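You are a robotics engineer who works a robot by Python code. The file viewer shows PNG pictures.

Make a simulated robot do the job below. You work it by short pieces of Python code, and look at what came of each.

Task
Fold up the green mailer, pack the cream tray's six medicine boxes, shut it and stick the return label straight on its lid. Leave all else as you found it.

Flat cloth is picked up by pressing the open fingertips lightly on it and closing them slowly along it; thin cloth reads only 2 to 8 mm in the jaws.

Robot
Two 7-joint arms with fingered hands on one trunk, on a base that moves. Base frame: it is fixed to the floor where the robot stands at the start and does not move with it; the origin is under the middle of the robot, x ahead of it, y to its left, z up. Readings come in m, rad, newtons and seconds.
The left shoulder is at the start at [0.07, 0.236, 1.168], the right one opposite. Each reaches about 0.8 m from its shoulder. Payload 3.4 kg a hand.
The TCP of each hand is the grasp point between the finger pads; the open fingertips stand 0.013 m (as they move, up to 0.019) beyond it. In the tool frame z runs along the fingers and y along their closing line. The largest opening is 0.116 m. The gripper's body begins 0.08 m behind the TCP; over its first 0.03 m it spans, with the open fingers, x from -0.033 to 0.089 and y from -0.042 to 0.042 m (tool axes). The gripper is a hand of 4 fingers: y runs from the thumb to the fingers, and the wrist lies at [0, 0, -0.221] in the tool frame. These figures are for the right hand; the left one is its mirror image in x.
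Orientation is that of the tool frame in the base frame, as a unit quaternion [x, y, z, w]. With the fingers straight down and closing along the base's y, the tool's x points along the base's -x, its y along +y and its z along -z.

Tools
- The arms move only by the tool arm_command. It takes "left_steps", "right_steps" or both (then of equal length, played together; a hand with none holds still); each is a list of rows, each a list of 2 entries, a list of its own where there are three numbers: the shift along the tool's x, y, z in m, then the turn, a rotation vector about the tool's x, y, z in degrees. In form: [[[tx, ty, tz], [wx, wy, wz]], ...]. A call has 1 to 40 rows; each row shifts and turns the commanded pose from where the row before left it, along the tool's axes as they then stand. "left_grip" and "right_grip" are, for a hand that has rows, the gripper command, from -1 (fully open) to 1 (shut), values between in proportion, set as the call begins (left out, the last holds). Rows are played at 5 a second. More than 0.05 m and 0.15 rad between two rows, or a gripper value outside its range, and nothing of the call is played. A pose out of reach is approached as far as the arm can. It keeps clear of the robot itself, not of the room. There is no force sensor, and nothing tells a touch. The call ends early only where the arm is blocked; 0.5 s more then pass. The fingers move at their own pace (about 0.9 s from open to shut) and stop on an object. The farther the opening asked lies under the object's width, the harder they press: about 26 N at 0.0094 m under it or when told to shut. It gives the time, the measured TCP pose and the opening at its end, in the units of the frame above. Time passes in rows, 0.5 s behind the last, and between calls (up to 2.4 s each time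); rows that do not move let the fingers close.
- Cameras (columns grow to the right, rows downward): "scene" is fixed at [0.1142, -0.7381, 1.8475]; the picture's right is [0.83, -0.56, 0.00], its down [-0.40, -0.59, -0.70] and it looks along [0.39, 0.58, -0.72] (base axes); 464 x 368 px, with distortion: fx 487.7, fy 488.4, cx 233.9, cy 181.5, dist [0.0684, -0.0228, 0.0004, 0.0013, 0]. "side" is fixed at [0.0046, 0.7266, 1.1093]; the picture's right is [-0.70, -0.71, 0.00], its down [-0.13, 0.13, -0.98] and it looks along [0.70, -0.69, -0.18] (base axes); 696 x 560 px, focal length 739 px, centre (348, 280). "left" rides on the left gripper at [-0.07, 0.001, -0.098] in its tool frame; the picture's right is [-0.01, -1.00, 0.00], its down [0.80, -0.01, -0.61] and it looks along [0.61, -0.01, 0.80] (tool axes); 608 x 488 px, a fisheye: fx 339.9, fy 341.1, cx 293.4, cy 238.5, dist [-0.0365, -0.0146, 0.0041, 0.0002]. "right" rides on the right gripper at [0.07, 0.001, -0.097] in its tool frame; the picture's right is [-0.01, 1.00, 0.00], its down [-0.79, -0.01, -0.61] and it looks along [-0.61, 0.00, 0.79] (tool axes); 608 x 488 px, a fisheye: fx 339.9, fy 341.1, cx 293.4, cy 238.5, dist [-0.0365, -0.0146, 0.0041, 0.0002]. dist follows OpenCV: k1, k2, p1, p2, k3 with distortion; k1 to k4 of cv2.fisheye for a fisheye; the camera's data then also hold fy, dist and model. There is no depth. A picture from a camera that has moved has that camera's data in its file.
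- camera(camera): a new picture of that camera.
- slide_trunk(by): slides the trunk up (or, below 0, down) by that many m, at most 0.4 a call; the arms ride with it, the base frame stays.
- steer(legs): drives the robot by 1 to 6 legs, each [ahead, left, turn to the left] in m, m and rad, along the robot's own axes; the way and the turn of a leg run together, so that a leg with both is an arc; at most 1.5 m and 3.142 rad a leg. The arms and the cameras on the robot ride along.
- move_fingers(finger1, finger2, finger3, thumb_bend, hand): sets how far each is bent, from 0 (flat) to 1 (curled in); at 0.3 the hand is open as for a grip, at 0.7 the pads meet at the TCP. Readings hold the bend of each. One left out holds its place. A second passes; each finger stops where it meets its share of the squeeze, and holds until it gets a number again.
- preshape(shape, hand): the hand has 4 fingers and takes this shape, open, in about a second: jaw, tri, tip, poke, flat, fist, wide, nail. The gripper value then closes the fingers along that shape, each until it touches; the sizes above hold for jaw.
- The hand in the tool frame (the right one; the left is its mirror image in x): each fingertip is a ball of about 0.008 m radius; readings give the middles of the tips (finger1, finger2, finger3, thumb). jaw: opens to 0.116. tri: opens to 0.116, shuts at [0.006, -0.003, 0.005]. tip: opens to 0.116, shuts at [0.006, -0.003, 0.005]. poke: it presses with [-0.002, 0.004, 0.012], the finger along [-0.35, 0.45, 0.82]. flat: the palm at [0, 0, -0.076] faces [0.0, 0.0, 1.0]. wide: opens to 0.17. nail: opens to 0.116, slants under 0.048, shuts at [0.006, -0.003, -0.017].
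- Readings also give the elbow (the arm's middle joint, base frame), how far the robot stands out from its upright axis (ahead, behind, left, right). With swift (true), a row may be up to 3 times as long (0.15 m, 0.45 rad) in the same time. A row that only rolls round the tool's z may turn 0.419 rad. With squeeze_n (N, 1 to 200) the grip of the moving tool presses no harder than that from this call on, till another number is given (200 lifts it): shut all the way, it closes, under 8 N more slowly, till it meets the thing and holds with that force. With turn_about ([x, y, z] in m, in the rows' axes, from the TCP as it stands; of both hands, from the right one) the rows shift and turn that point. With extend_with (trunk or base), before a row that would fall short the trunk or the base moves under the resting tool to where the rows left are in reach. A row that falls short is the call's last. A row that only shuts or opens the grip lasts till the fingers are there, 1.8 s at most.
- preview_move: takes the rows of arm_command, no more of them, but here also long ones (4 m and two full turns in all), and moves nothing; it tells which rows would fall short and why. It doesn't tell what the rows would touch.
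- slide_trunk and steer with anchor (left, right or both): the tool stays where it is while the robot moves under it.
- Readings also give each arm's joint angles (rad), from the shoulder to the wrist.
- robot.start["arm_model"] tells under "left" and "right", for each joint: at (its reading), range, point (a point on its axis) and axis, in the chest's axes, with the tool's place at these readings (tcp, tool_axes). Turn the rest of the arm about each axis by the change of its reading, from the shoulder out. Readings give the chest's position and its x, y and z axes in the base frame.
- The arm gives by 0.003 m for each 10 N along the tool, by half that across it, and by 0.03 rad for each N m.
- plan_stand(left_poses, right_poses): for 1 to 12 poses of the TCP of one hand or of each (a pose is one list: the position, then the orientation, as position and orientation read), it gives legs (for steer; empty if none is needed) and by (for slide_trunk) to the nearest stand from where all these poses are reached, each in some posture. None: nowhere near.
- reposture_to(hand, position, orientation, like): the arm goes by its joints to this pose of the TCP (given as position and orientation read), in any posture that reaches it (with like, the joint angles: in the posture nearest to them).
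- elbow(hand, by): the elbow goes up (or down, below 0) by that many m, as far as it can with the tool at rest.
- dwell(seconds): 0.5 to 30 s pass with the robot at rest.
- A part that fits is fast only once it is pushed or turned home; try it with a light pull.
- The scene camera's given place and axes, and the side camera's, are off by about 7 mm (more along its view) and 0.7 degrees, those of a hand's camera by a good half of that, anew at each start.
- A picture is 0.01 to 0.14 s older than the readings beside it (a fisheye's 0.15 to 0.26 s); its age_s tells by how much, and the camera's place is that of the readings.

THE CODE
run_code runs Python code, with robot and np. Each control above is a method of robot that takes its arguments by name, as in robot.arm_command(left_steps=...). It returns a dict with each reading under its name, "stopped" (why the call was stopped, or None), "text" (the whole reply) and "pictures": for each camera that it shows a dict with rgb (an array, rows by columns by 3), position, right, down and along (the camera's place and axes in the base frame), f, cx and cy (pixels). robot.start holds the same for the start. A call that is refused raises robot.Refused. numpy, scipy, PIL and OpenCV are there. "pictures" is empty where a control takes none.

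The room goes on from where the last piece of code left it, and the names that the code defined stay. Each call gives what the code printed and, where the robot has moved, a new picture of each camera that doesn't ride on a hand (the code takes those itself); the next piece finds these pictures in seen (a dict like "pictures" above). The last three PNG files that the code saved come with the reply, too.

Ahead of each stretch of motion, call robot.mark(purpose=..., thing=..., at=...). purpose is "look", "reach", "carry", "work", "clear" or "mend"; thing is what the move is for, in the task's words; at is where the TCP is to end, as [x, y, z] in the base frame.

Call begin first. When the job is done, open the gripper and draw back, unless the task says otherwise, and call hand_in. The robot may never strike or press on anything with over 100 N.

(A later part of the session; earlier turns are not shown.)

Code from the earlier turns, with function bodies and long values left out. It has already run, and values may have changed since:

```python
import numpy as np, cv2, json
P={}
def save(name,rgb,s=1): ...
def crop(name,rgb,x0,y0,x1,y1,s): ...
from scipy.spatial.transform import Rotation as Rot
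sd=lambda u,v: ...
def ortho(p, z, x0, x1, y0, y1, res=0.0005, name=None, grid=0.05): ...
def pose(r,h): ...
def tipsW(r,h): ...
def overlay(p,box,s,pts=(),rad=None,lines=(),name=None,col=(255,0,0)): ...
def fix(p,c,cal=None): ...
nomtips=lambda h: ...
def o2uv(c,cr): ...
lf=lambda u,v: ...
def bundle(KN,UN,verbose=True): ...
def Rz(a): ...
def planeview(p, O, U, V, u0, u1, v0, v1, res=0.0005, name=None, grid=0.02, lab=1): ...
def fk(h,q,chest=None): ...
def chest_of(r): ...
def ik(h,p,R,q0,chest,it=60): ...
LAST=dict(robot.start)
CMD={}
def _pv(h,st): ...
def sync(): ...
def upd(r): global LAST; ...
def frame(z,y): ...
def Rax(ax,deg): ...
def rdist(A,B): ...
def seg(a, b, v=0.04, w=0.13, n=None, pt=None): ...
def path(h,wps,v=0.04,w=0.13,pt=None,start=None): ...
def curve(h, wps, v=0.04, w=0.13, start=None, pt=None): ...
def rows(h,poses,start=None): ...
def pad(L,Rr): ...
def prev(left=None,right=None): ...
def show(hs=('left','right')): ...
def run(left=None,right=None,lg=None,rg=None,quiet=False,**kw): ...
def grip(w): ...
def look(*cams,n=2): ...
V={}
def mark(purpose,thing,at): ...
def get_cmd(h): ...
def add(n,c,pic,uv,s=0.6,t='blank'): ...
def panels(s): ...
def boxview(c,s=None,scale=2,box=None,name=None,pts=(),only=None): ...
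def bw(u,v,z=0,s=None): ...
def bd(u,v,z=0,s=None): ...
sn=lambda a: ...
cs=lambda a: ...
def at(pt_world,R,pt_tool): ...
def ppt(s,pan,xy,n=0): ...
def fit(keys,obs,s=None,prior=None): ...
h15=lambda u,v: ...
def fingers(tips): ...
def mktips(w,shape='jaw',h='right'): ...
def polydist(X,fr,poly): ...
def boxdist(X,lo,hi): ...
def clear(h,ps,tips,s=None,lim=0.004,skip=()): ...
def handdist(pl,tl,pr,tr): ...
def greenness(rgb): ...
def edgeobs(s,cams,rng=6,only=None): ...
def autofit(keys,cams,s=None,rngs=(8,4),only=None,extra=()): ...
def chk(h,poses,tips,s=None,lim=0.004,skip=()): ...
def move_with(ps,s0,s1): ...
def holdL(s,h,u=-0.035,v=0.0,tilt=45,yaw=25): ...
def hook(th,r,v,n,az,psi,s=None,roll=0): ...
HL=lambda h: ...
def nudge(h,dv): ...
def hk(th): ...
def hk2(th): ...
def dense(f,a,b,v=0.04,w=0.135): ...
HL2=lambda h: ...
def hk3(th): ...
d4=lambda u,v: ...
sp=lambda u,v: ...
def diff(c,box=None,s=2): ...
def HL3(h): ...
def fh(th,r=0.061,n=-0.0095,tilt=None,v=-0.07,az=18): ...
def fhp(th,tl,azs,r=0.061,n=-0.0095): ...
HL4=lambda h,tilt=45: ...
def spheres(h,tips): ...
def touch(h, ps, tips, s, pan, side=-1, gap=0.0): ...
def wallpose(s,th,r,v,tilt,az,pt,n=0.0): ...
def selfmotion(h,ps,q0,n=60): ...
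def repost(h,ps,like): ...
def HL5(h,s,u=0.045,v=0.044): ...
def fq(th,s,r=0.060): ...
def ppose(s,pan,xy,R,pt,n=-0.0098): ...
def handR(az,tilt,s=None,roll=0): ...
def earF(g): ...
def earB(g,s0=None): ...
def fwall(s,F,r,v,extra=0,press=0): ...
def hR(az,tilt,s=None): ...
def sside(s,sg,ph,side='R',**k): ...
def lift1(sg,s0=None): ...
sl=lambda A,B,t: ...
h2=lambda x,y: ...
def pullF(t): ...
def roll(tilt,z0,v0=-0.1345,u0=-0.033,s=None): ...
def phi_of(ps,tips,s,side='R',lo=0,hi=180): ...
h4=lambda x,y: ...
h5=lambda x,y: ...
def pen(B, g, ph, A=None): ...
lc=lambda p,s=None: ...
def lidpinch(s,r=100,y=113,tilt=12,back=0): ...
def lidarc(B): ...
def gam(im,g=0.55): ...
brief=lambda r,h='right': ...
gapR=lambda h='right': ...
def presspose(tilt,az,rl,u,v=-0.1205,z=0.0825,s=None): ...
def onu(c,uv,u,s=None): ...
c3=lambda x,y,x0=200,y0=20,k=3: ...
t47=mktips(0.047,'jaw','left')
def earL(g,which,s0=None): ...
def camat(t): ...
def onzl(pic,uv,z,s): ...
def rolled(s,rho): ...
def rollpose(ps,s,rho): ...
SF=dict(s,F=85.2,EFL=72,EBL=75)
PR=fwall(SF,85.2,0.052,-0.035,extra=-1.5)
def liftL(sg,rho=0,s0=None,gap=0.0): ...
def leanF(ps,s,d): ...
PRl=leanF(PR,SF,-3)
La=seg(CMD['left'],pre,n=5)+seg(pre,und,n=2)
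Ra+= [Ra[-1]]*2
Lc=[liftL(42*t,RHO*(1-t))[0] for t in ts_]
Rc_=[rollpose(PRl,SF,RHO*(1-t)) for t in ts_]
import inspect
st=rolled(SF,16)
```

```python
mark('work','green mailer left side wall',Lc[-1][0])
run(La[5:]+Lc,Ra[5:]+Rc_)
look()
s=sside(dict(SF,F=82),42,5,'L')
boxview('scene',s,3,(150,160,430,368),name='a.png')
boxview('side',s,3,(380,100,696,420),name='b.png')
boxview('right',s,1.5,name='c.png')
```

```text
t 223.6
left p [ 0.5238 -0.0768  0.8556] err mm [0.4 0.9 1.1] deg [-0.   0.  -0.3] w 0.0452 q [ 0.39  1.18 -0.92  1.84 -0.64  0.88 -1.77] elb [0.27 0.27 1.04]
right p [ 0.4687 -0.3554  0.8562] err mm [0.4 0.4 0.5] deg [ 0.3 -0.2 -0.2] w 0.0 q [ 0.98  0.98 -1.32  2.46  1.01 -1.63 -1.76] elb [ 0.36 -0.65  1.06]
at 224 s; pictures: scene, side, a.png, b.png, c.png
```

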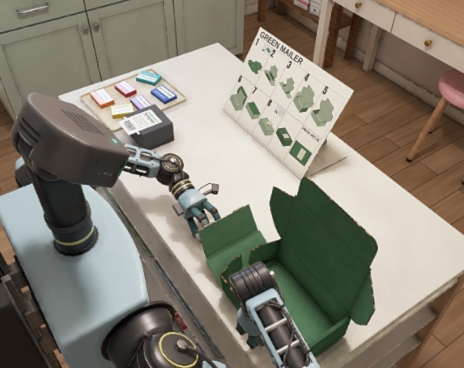

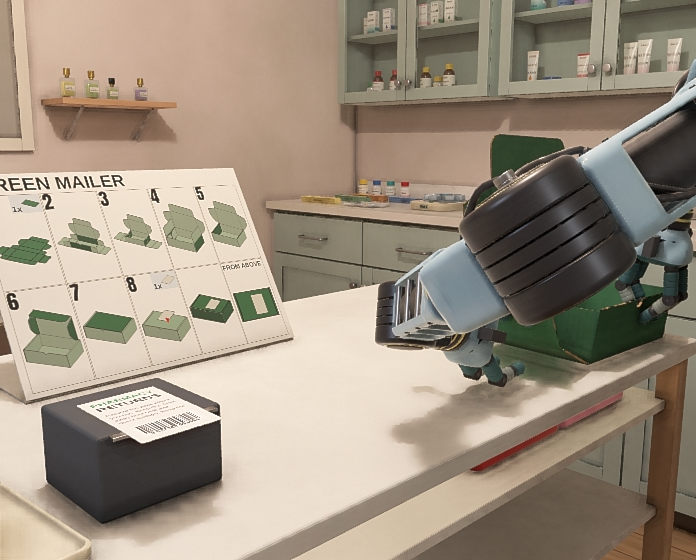

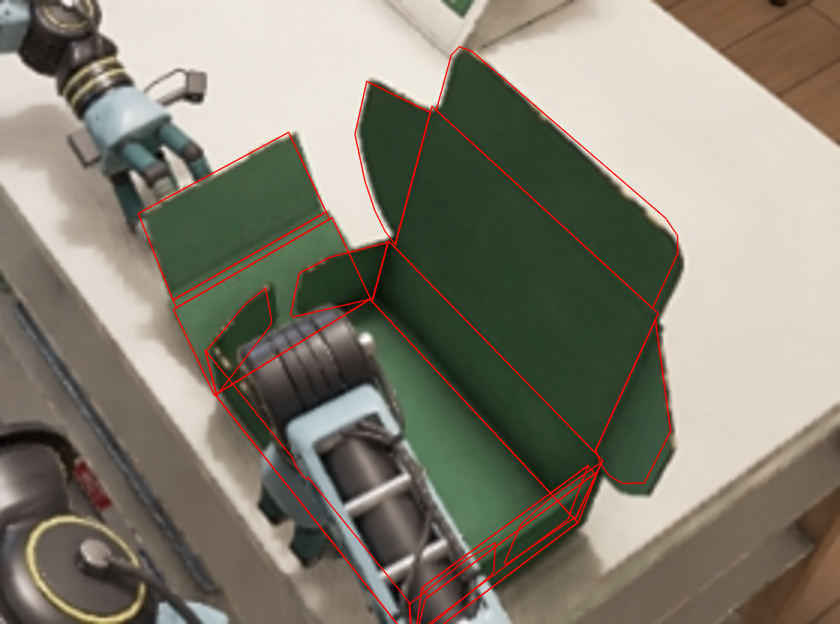

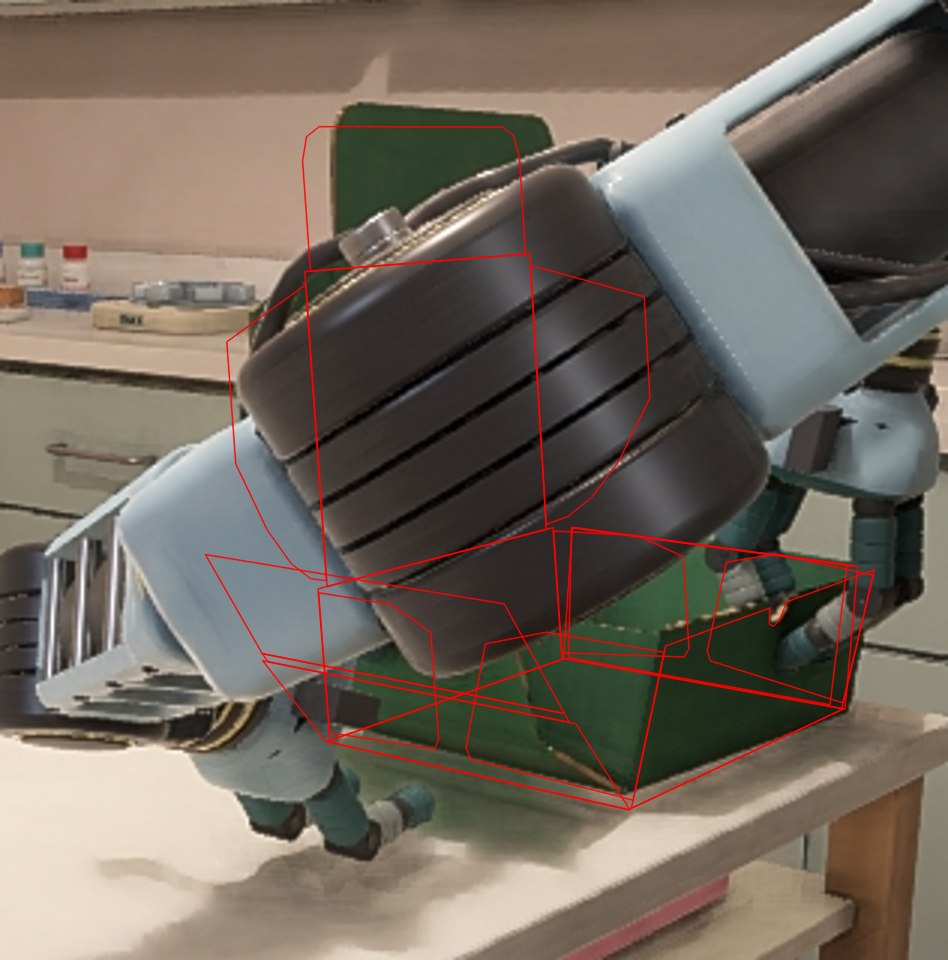

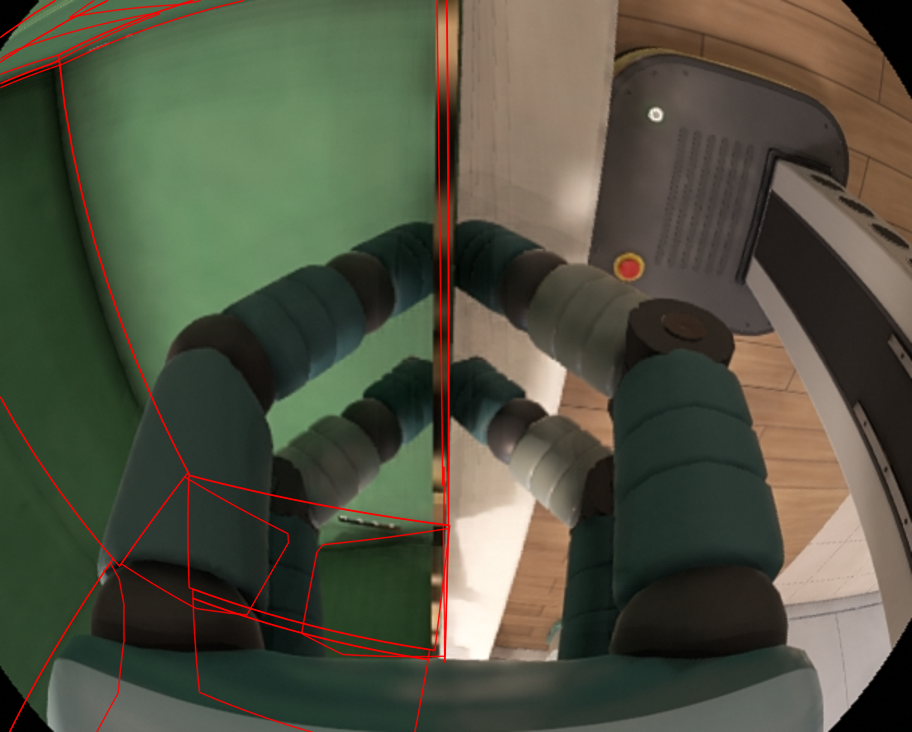

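```python
s=sside(rolled(dict(SF,F=82),2),40,5,'L')
s1=autofit(['x','y','z','yaw','roll','B','SL','AL','F','EFL','EBL'],['scene','side','left'],s,(8,5,3),only=['L','T','DL','DR','B','SL','IL','F','SR'])
print(s1)
boxview('scene',s1,3,(150,160,430,368),name='a.png')
boxview('side',s1,3,(380,100,696,420),name='b.png')
boxview('left',s1,1.5,name='c.png')
```

```text
['scene', 'side', 'left'] 182 {'x': 0.5532, 'y': -0.3232, 'z': 0.8064, 'yaw': 0.8, 'roll': 1.4, 'B': 83.7, 'SL': 27.2, 'AL': 27.4, 'F': 82.0, 'EFL': 72.0, 'EBL': 75.0}
{'x': np.float64(0.5532478214727562), 'y': np.float64(-0.32319836359617254), 'z': np.float64(0.806384314102315), 'yaw': np.float64(0.828081192159528), 'B': np.float64(83.74542949042356), 'L': np.float64(0.4922616831396802), 'DR': np.float64(34.54195713166799), 'T': np.float64(-0.08551521890058483), 'F': np.float64(81.99028670064739), 'roll': np.float64(1.4009067186885336), 'pitch': 0, 'EFR': 90, 'EBR': 90, 'SR': 89, 'AR': 80, 'IR': 101, 'EBL': np.float64(75.0), 'EFL': np.float64(72.0), 'SL': np.float64(27.195855287503548), 'AL': np.float64(27.43605311577167), 'IL': 2.5}
at 224 s; pictures: a.png, b.png, c.png
```

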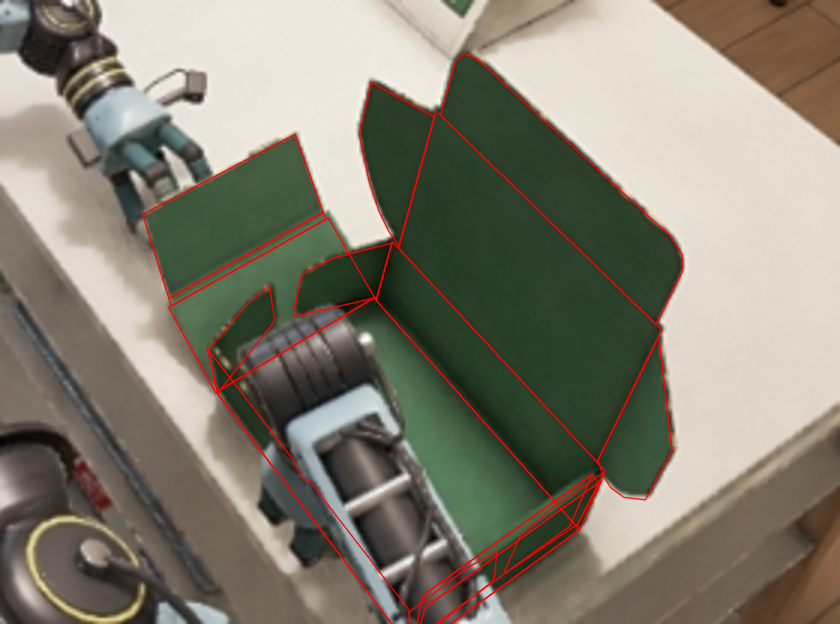

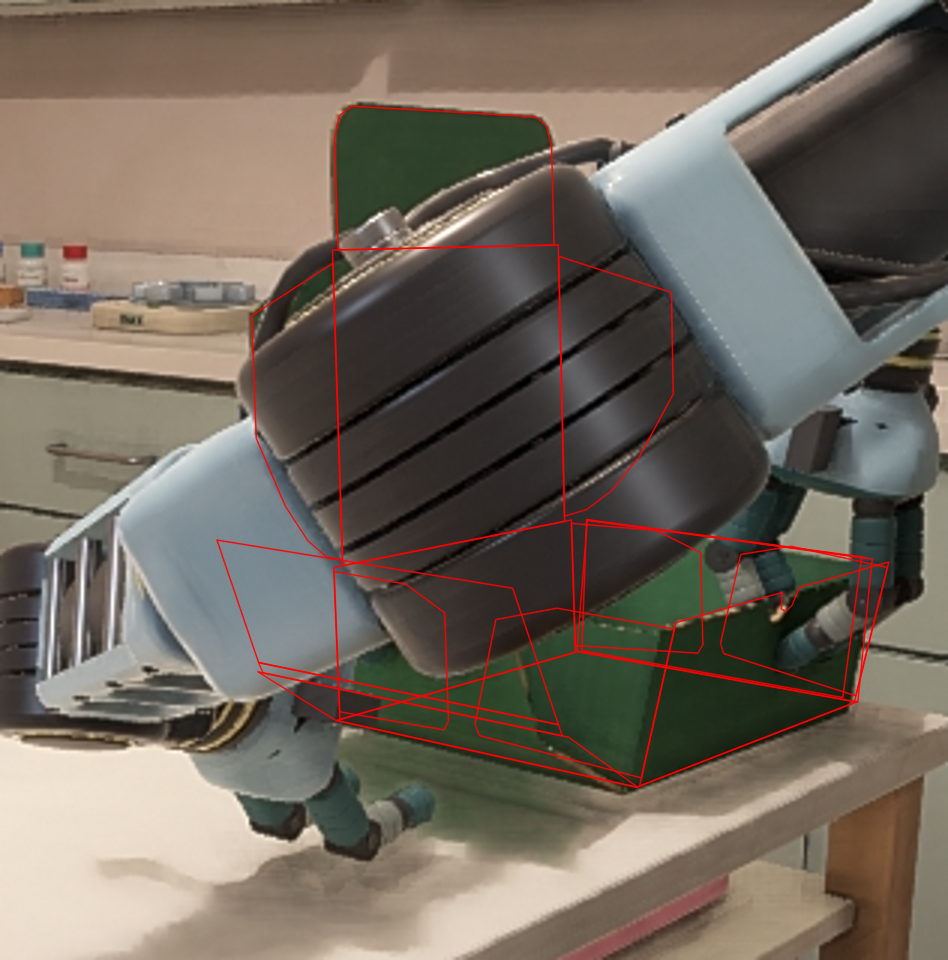

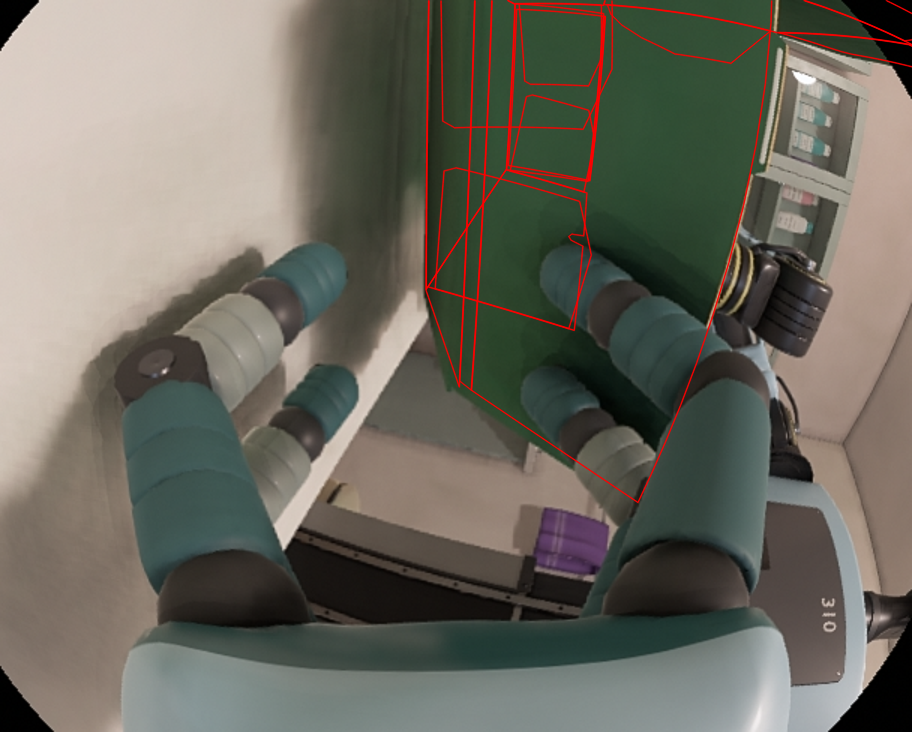

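```python
s2=autofit(['x','y','z','yaw','roll','pitch','B','SL','AL','F'],['scene','side','left'],s1,(5,3),only=['L','T','DL','DR','B','SL','IL','F','SR'])
def earcontact(s):
    polys,FR=panels(s); O,R=FR['base']; out={}
    for k in ('EFL','EBL'):
        Q=(polys[k]-O)@R*1000
        Q=Q[1:3]
        out[k]=[(np.round(q,1),round(float(np.degrees(np.arctan2(q[2]-1.2,q[1]-125+1.2))),1)) for q in Q]
    return out
print(earcontact(s2))
look('scene','side',n=6)
crop('a.png',gam(V['scene']['rgb']),190,190,300,320,8)
crop('b.png',gam(V['side']['rgb']),480,270,640,390,6)
boxview('scene',s2,8,(190,190,300,320),name='c.png')
```

```text
['scene', 'side', 'left'] 185 {'x': 0.555, 'y': -0.3224, 'z': 0.8058, 'yaw': 0.9, 'roll': 1.8, 'pitch': -1.5, 'B': 82.7, 'SL': 26.6, 'AL': 28.9, 'F': 87.0}
{'EFL': [(array([-10.3, 145.2,   7.7]), 16.9), (array([ -7.7, 146.1,  12.8]), 27.5)], 'EBL': [(array([  9.9, 141.4,  13.1]), 34.1), (array([  7.7, 142.2,  18.5]), 43.2)]}
at 224 s; pictures: a.png, b.png, c.png
```

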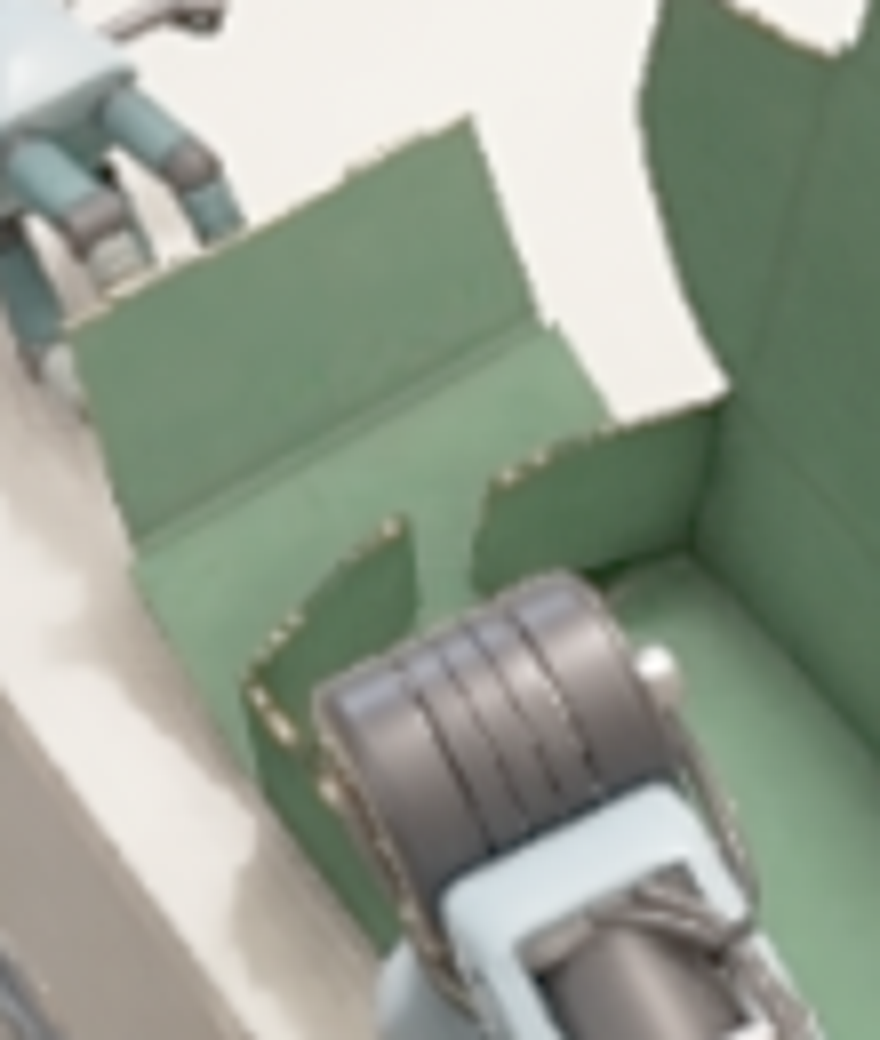

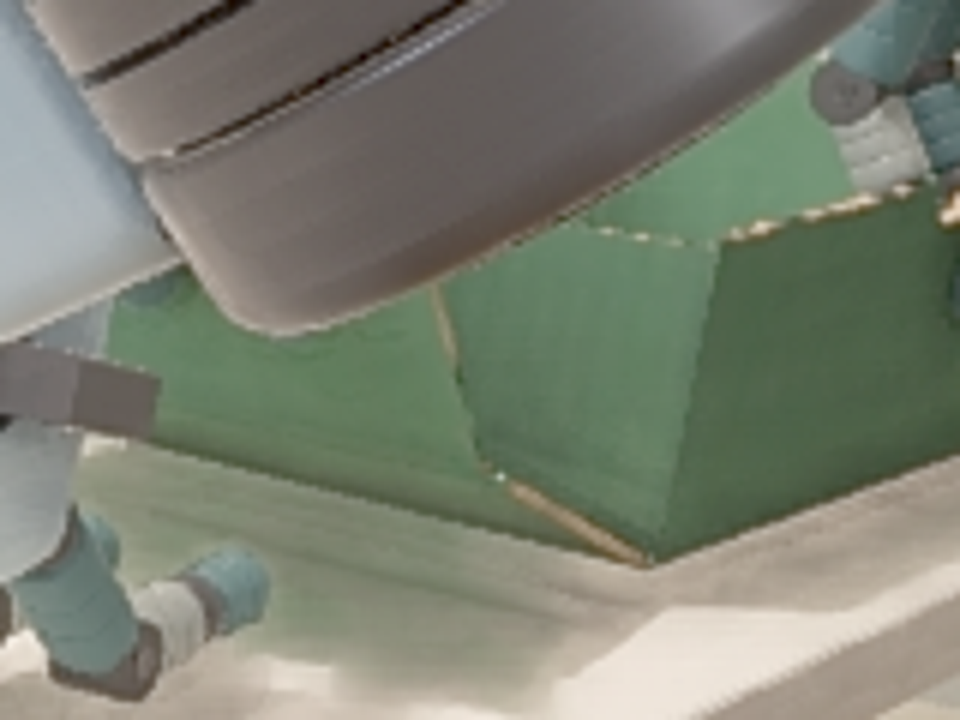

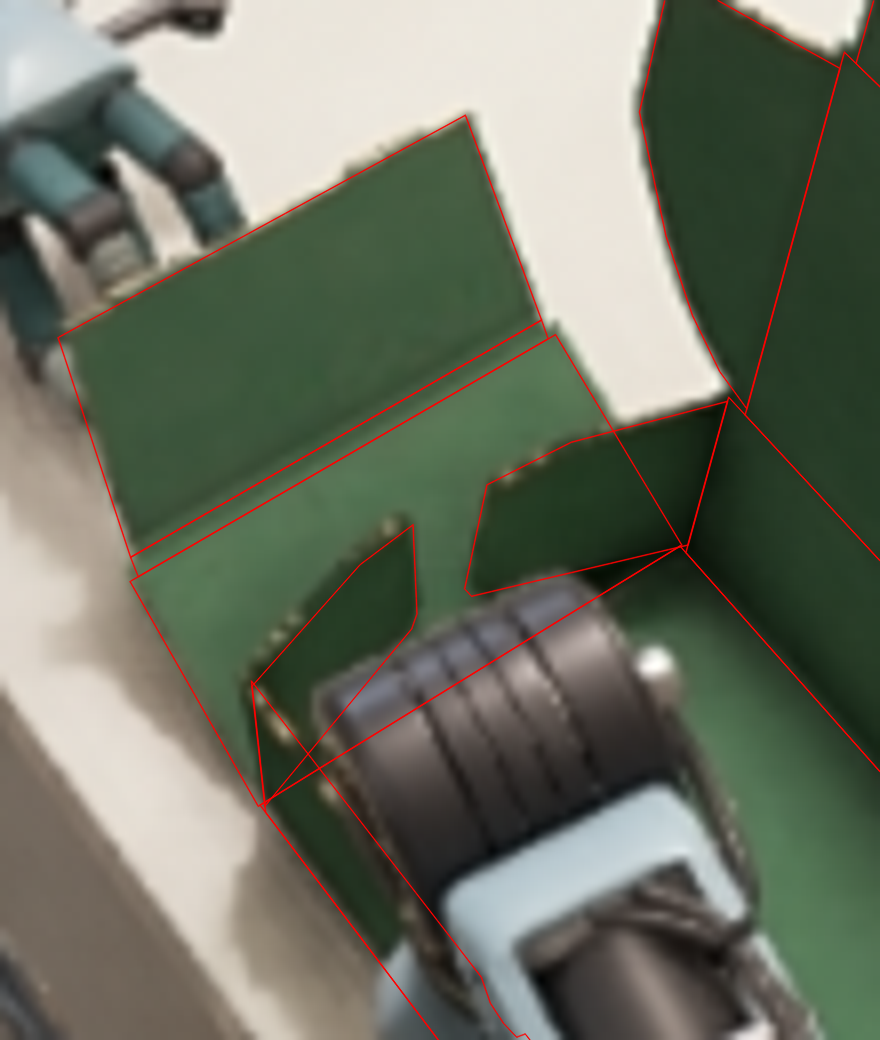

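```python
from scipy.optimize import brentq
pl=pose(LAST,'left')
def gapIL(s,ps=None,tips=None):
    ps=ps or pl; C,Rr,N=spheres('left',tips if tips is not None else t47); polys,FR=panels(s); X=ps[0]+C@ps[1].T
    O,R=FR['IL']; L=(X-O)@R
    ins=(L[:,0]>0)&(L[:,0]<0.08)&(np.abs(L[:,1])<0.08)
    return (-L[ins,2]-Rr[ins]-0.0012).min() if ins.any() else 0.05
S0=dict(SF,x=0.556,y=-0.321,yaw=1.1)
for rho in (0,2,4,6,8,10,12,14):
    row=[]
    for sg in (10,15,20,27,33,40):
        try: row.append(round(brentq(lambda ph:gapIL(sside(rolled(S0,rho),sg,ph,'L')),-30,100)))
        except Exception as e: row.append(None)
    print(rho,row)
print(np.degrees(Rot.from_matrix(PRl[1]@PR[1].T).as_rotvec()),PRl[0]-PR[0],CMD['right'][0]-PRl[0])
def cam(g,d,r=None):
    z=75*sn(g)*sn(d)+4*cs(d); w=75*cs(g)-0.8
    sg=np.degrees(np.arctan2(z,w)); nw=sn(sg)*sn(g)+cs(sg)*cs(g)*sn(d); return round(sg,1),round(np.hypot(z,w),1),round(nw/np.sqrt(1-nw*nw),2)
for g in (70,72,74,76,78): print(g,[cam(g,d) for d in (0,5,6.5,8)])
```

```text
0 [70, 63, 54, 40, 26, 8]
2 [66, 57, 47, 31, 15, -2]
4 [59, 49, 38, 18, 3, -11]
6 [51, 38, 23, 6, -6, -21]
8 [38, 22, 12, -2, -16, None]
10 [23, 13, 2, -12, -26, None]
12 [13, 3, -8, -22, None, None]
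14 [2, -8, -18, None, None, None]
[ 0.087  -2.9987 -0.    ] [-0.003  -0.0001 -0.0003] [0. 0. 0.]
70 [(np.float64(9.1), np.float64(25.2), np.float64(0.15)), (np.float64(22.2), np.float64(26.8), np.float64(0.41)), (np.float64(25.7), np.float64(27.6), np.float64(0.49)), (np.float64(29.0), np.float64(28.4), np.float64(0.57))]
72 [(np.float64(10.1), np.float64(22.7), np.float64(0.17)), (np.float64(24.5), np.float64(24.6), np.float64(0.46)), (np.float64(28.3), np.float64(25.4), np.float64(0.55)), (np.float64(31.8), np.float64(26.3), np.float64(0.64))]
74 [(np.float64(11.4), np.float64(20.3), np.float64(0.19)), (np.float64(27.3), np.float64(22.4), np.float64(0.52)), (np.float64(31.4), np.float64(23.3), np.float64(0.62)), (np.float64(35.2), np.float64(24.3), np.float64(0.72))]
76 [(np.float64(13.0), np.float64(17.8), np.float64(0.22)), (np.float64(30.8), np.float64(20.2), np.float64(0.6)), (np.float64(35.2), np.float64(21.2), np.float64(0.71)), (np.float64(39.1), np.float64(22.3), np.float64(0.83))]
78 [(np.float64(15.1), np.float64(15.3), np.float64(0.26)), (np.float64(35.1), np.float64(18.1), np.float64(0.71)), (np.float64(39.7), np.float64(19.2), np.float64(0.84)), (np.float64(43.8), np.float64(20.5), np.float64(0.97))]
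at 224 s; pictures: none, as the robot has not moved
```

```python
def rp(rho,F): return rollpose(leanF(PR,SF,F-85.2),SF,rho)
Rk=[rp(*a) for a in [(3,84.5),(6,87),(9,89.5),(11.5,90.5),(11.5,90.5),(9,90.5),(7,88.5),(5,86.7),(2.5,84.5),(0.5,82.8),(-0.5,82)]]
if prev(None,Rk):
    mark('mend','green mailer front left ear',Rk[-1][0])
    run(None,Rk)
    look()
    s3=autofit(['x','y','z','yaw','roll','pitch','B','SL','AL'],['scene','side','left'],dict(s2,F=83,SL=33,AL=22),(8,5,3),only=['L','T','DL','DR','B','SL','IL','F','SR'])
    boxview('scene',s3,8,(190,190,300,320),name='a.png')
    boxview('side',s3,3,(380,100,696,420),name='b.png')
    boxview('left',s3,1.5,name='c.png')
```

```text
every row is in reach
t 226.5
right p [ 0.4682 -0.3564  0.8572] err mm [ 0.2 -1.1  2.3] deg [ 0.4  0.1 -0.2] w 0.0 q [ 1.02  0.98 -1.35  2.46  1.03 -1.62 -1.74] elb [ 0.36 -0.65  1.06]
['scene', 'side', 'left'] 179 {'x': 0.559, 'y': -0.3219, 'z': 0.8127, 'yaw': 0.6, 'roll': 2.3, 'pitch': -6.2, 'B': 83.2, 'SL': 26.6, 'AL': 21.8}
at 226 s; pictures: scene, side, a.png, b.png, c.png
```

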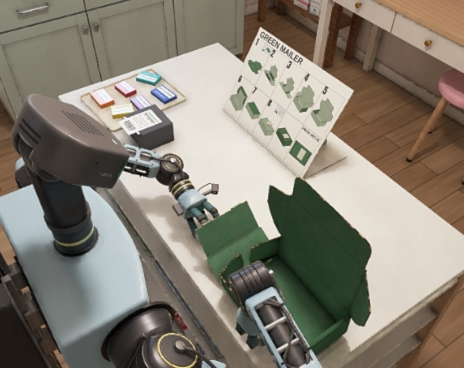

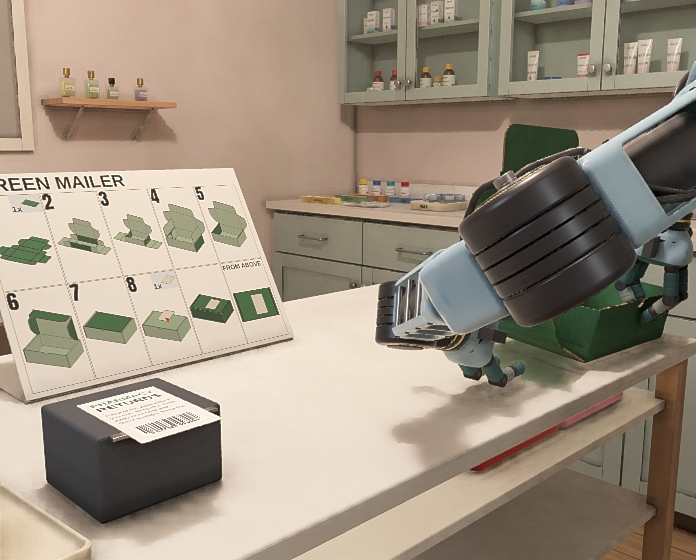

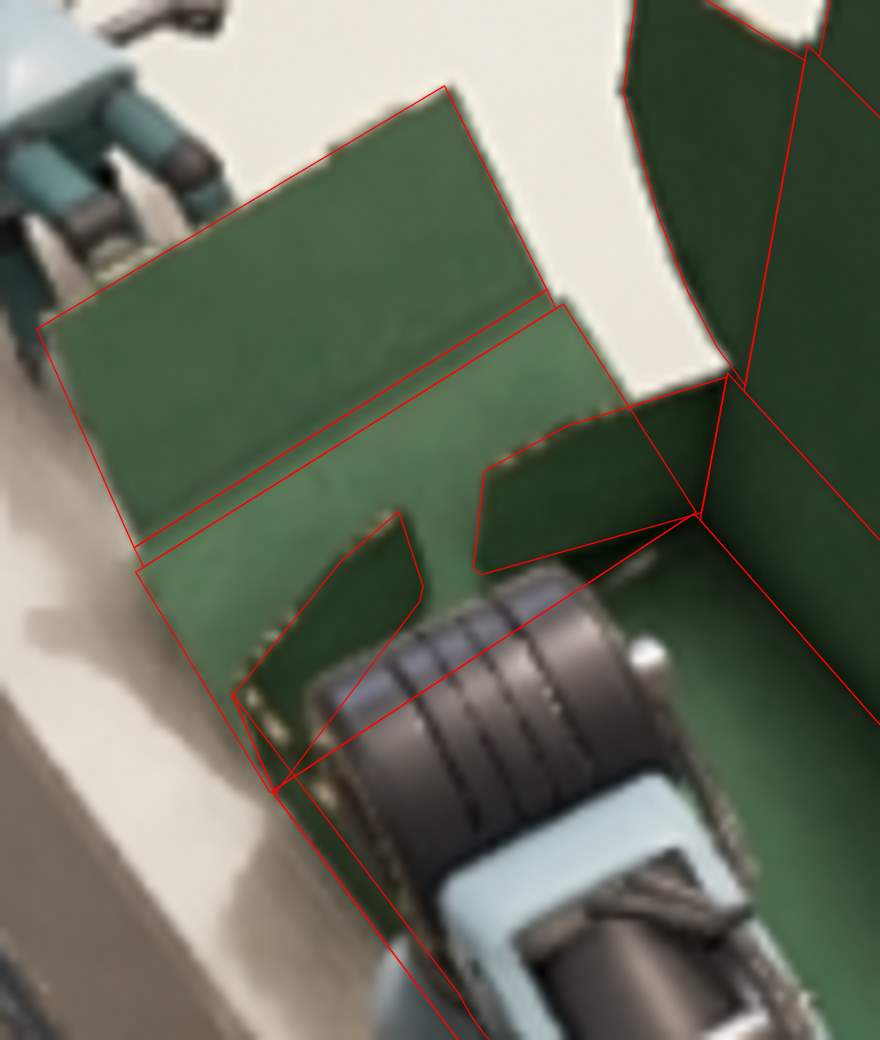

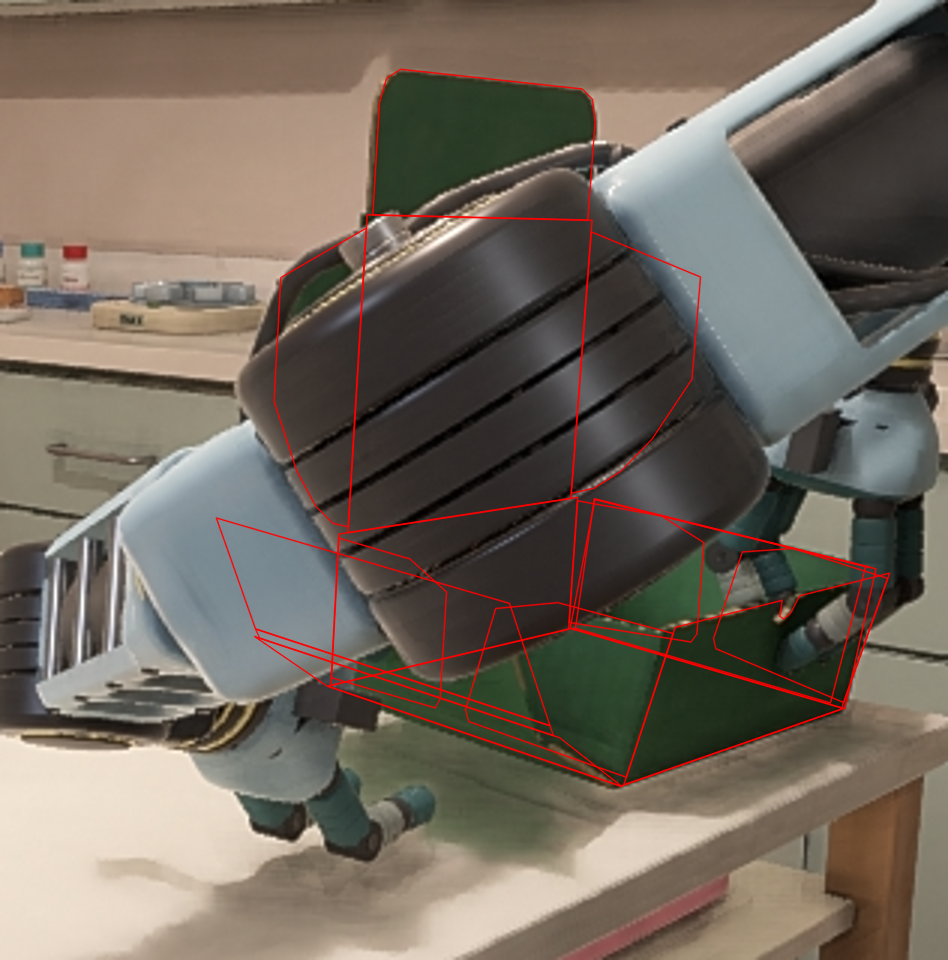

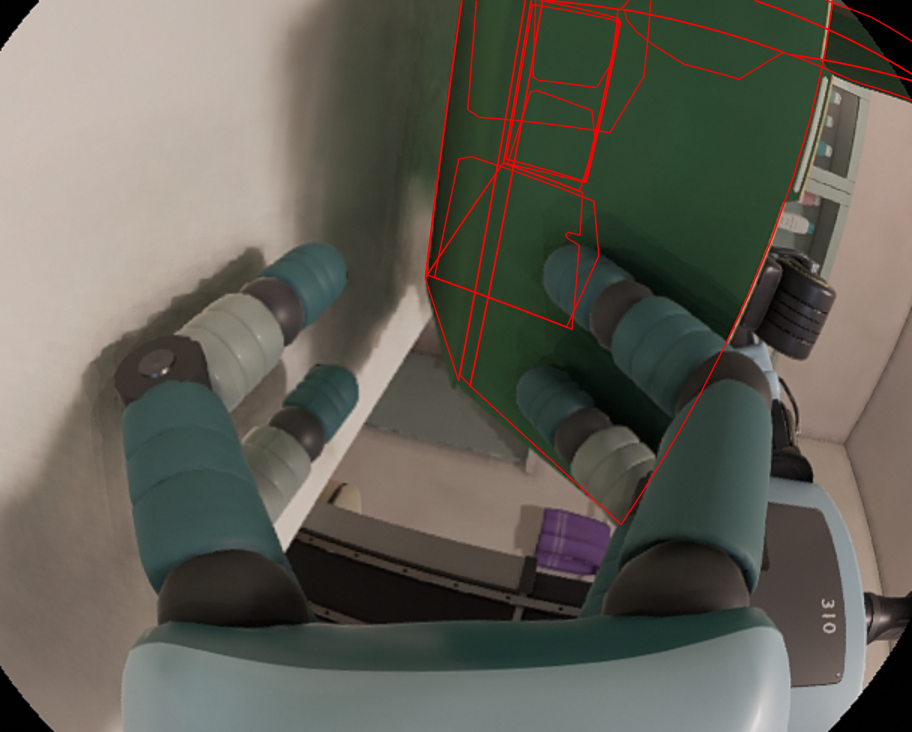

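```python
t60=mktips(0.06)
cur=CMD['right']
Rdn=[(cur[0]+bd(0.003,0,0.0005,SF),cur[1]),(cur[0]+bd(0.006,0,0.002,SF),cur[1])]
Sg=dict(SF,x=0.557,y=-0.321,yaw=0.8,F=84,B=83)
sg_=sside(rolled(Sg,2.5),27,25,'L')
def earpinch(s,z=0.058,v=0.1235,u=-0.0495,tilt=0):
    return at(bw(u,v,z,s),handR(90,tilt,s),[0,0,0.005])
Eh=earpinch(Sg,0.112)
up1=(Rdn[-1][0]+[-0.003,0.002,0.042],Rdn[-1][1])
mid=((up1[0]+Eh[0])/2+[0,-0.02,0.012],sl(up1[1],Eh[1],0.4))
Rm_=[Rdn[-1]]+curve('right',[up1,mid,Eh],start=Rdn[-1],v=0.035,w=0.145)
print(len(Rm_)); prev(None,Rdn+Rm_)
chk('right',Rm_[1:],t60,sg_,0.006)
print([handdist(pl,t47,p,t60)[0] for p in Rm_[-3:]])
chk('right',[earpinch(Sg,z) for z in (0.1,0.08,0.062)],t60,sg_,0.008)
```

```text
14
every row is in reach
[79, 67, 55]
at 226 s; pictures: scene, side
```

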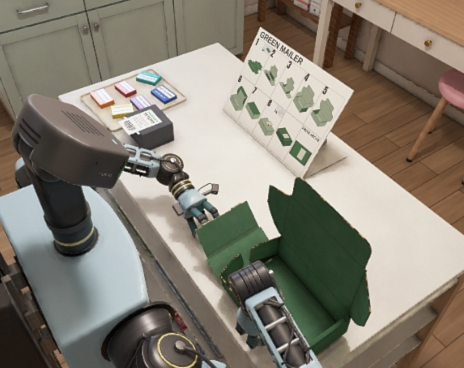

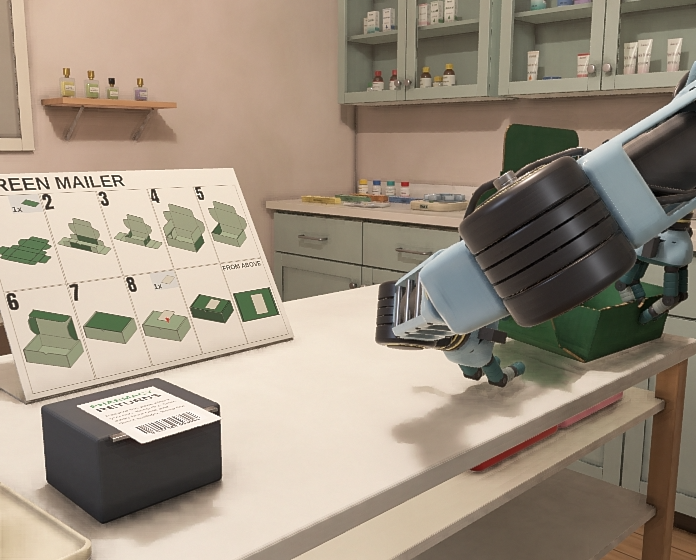

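```python
mark('mend','green mailer front left ear',Eh[0])
run(None,Rdn,quiet=True)
run(None,Rm_,rg=grip(0.06))
look()
s3=autofit(['x','y','z','yaw','roll','pitch','B','SL','AL'],['scene','side','left'],sg_,(10,6,3),only=['L','T','DL','DR','B','SL','IL','F','SR'])
boxview('scene',s3,3,(150,160,430,368),name='a.png')
boxview('side',s3,3,(380,100,696,420),name='b.png')
boxview('right',s3,1.5,name='c.png')
```

```text
t 231.9
right p [ 0.5043 -0.1963  0.9136] err mm [-1.5  1.9 -1.4] deg [-0.1  0.2 -0.1] w 0.0596 q [ 1.34  0.3  -1.39  1.9   1.4  -1.74 -0.02] elb [ 0.47 -0.5   1.09]
['scene', 'side', 'left'] 84 {'x': 0.5502, 'y': -0.3214, 'z': 0.8015, 'yaw': -10.2, 'roll': -0.6, 'pitch': 0.5, 'B': 83.1, 'SL': 12.3, 'AL': -34.2}
at 232 s; pictures: scene, side, a.png, b.png, c.png
```

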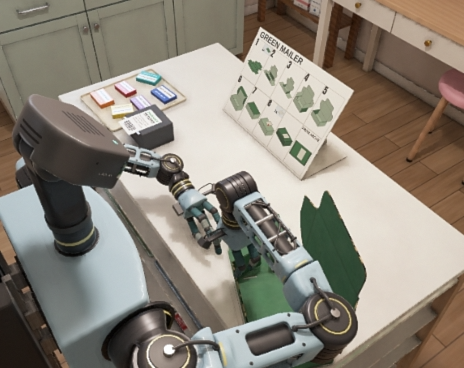

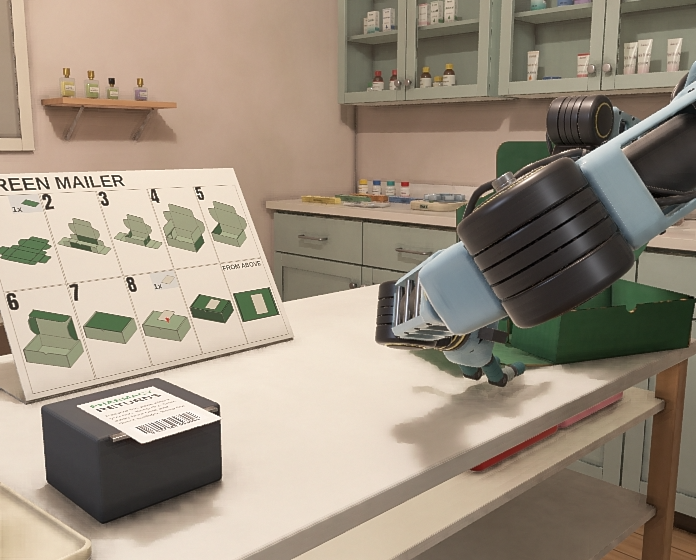

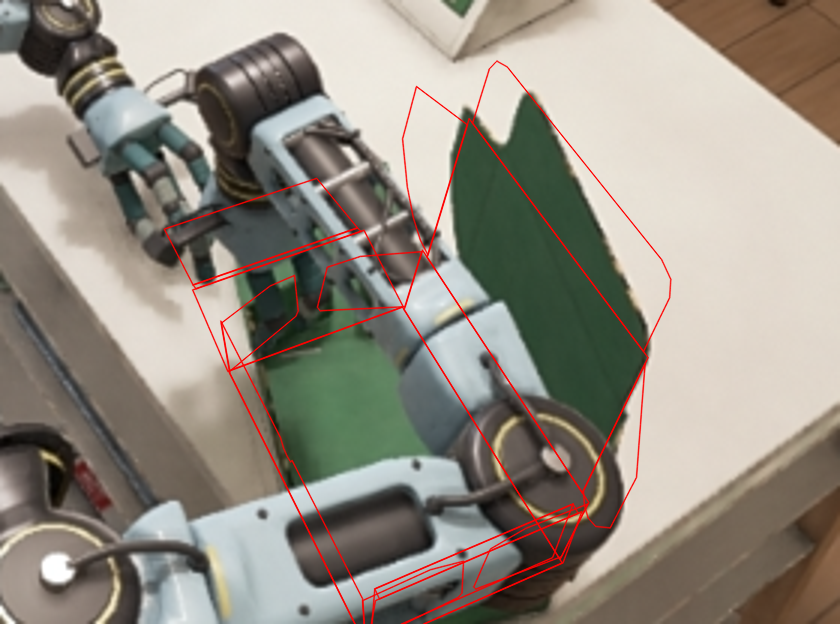

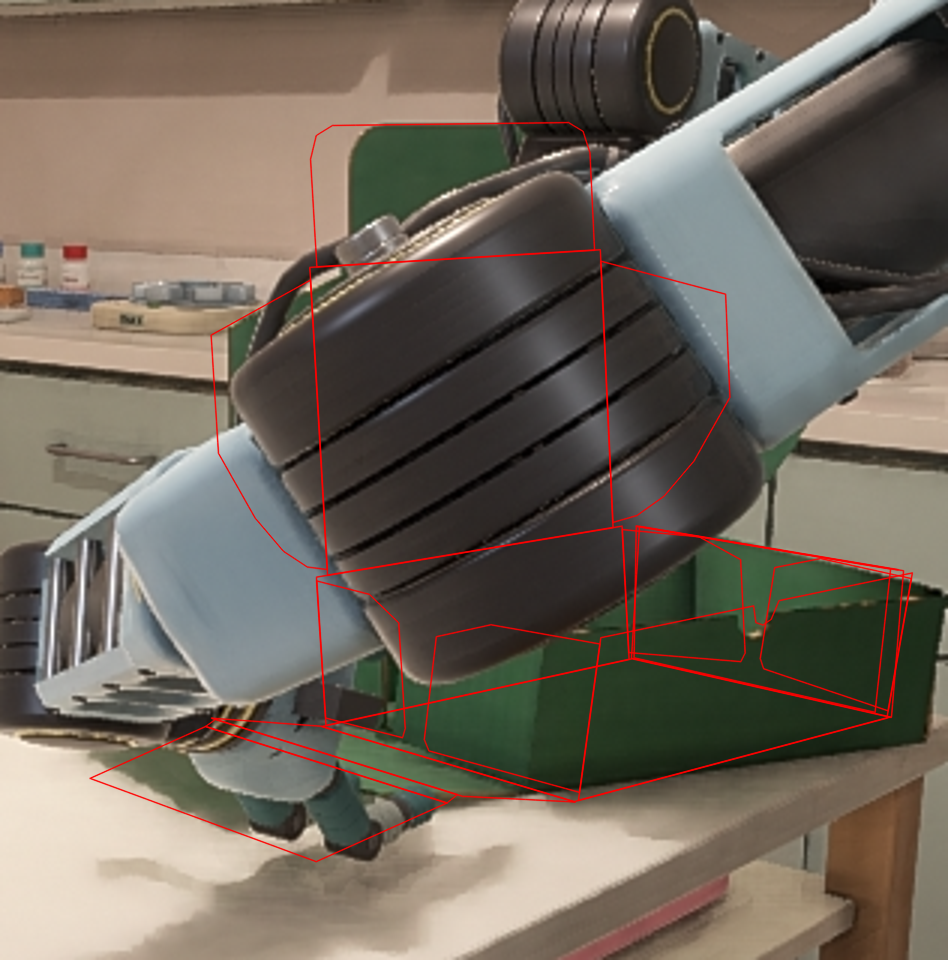

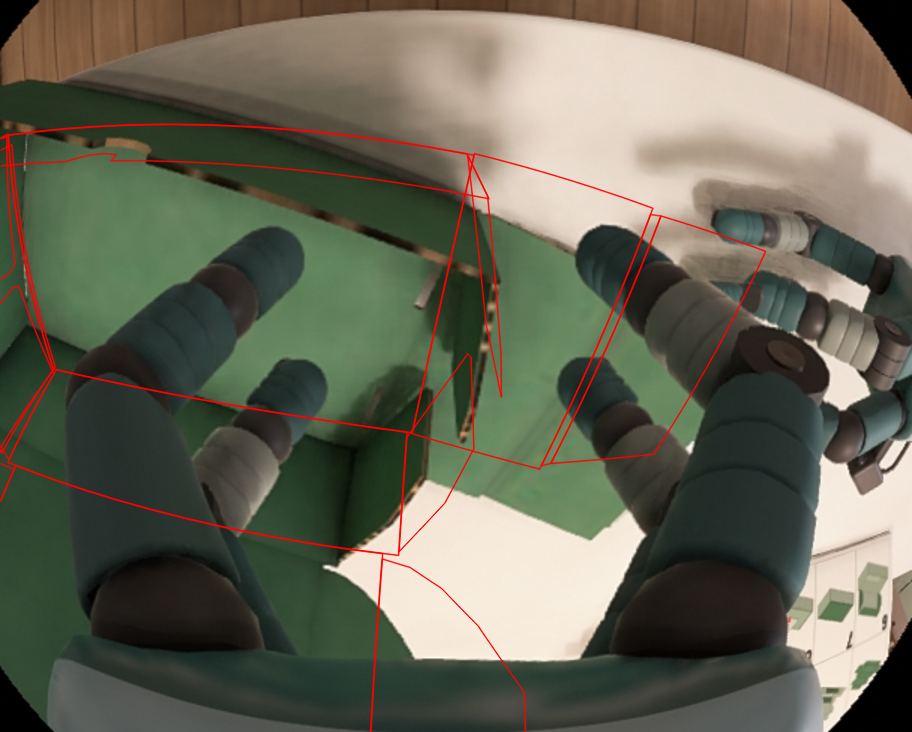

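```python
s=sside(dict(SF,x=0.555,y=-0.335,yaw=-23,F=84,B=83),13,12,'L')
c=lambda x,y:h15(x,y)
c3s=lambda x,y:c3(x,y,150,160,3); c3d=lambda x,y:c3(x,y,380,100,3)
obs=[('side','F',(0,-122),c3d(527,790)),('side','F',(0,122),c3d(928,741)),('side','F',(79,122),c3d(942,595)),
     ('right','F',(79,-122),c(497,277)),('right','F',(0,-122),c(479,212)),('right','B',(78,122),c(340,563)),('scene','L',(159.5,114),c3s(507,147))]
s3=fit(['x','y','yaw','F','B'],obs,s)
s3=autofit(['x','y','yaw','B','F','SL','AL'],['scene','side','right'],s3,(10,6,3),only=['L','T','DL','DR','B','SL','IL','F','SR'])
boxview('scene',s3,3,(150,160,430,368),name='a.png')
boxview('left',s3,1.5,name='b.png')
boxview('right',s3,1.5,name='c.png')
print(panels(s3)[0]['base'])
```

```text
{'x': 0.545, 'y': -0.327, 'yaw': -22.4, 'F': 84.6, 'B': 83.9} res [-0.3  1.3 -2.3  0.2  1.5 -0.6  0.8  0.6 -3.9 -3.6 -0.4  0.6 -0.3 -0.9]
['scene', 'side', 'right'] 126 {'x': 0.5416, 'y': -0.3283, 'yaw': -22.5, 'B': 83.8, 'F': 98.1, 'SL': 10.5, 'AL': -2.3}
[[ 0.4186 -0.4126  0.7993]
 [ 0.5688 -0.4749  0.7993]
 [ 0.6646 -0.244   0.7993]
 [ 0.5144 -0.1817  0.7993]
 [ 0.4186 -0.4126  0.7993]]
at 232 s; pictures: a.png, b.png, c.png
```

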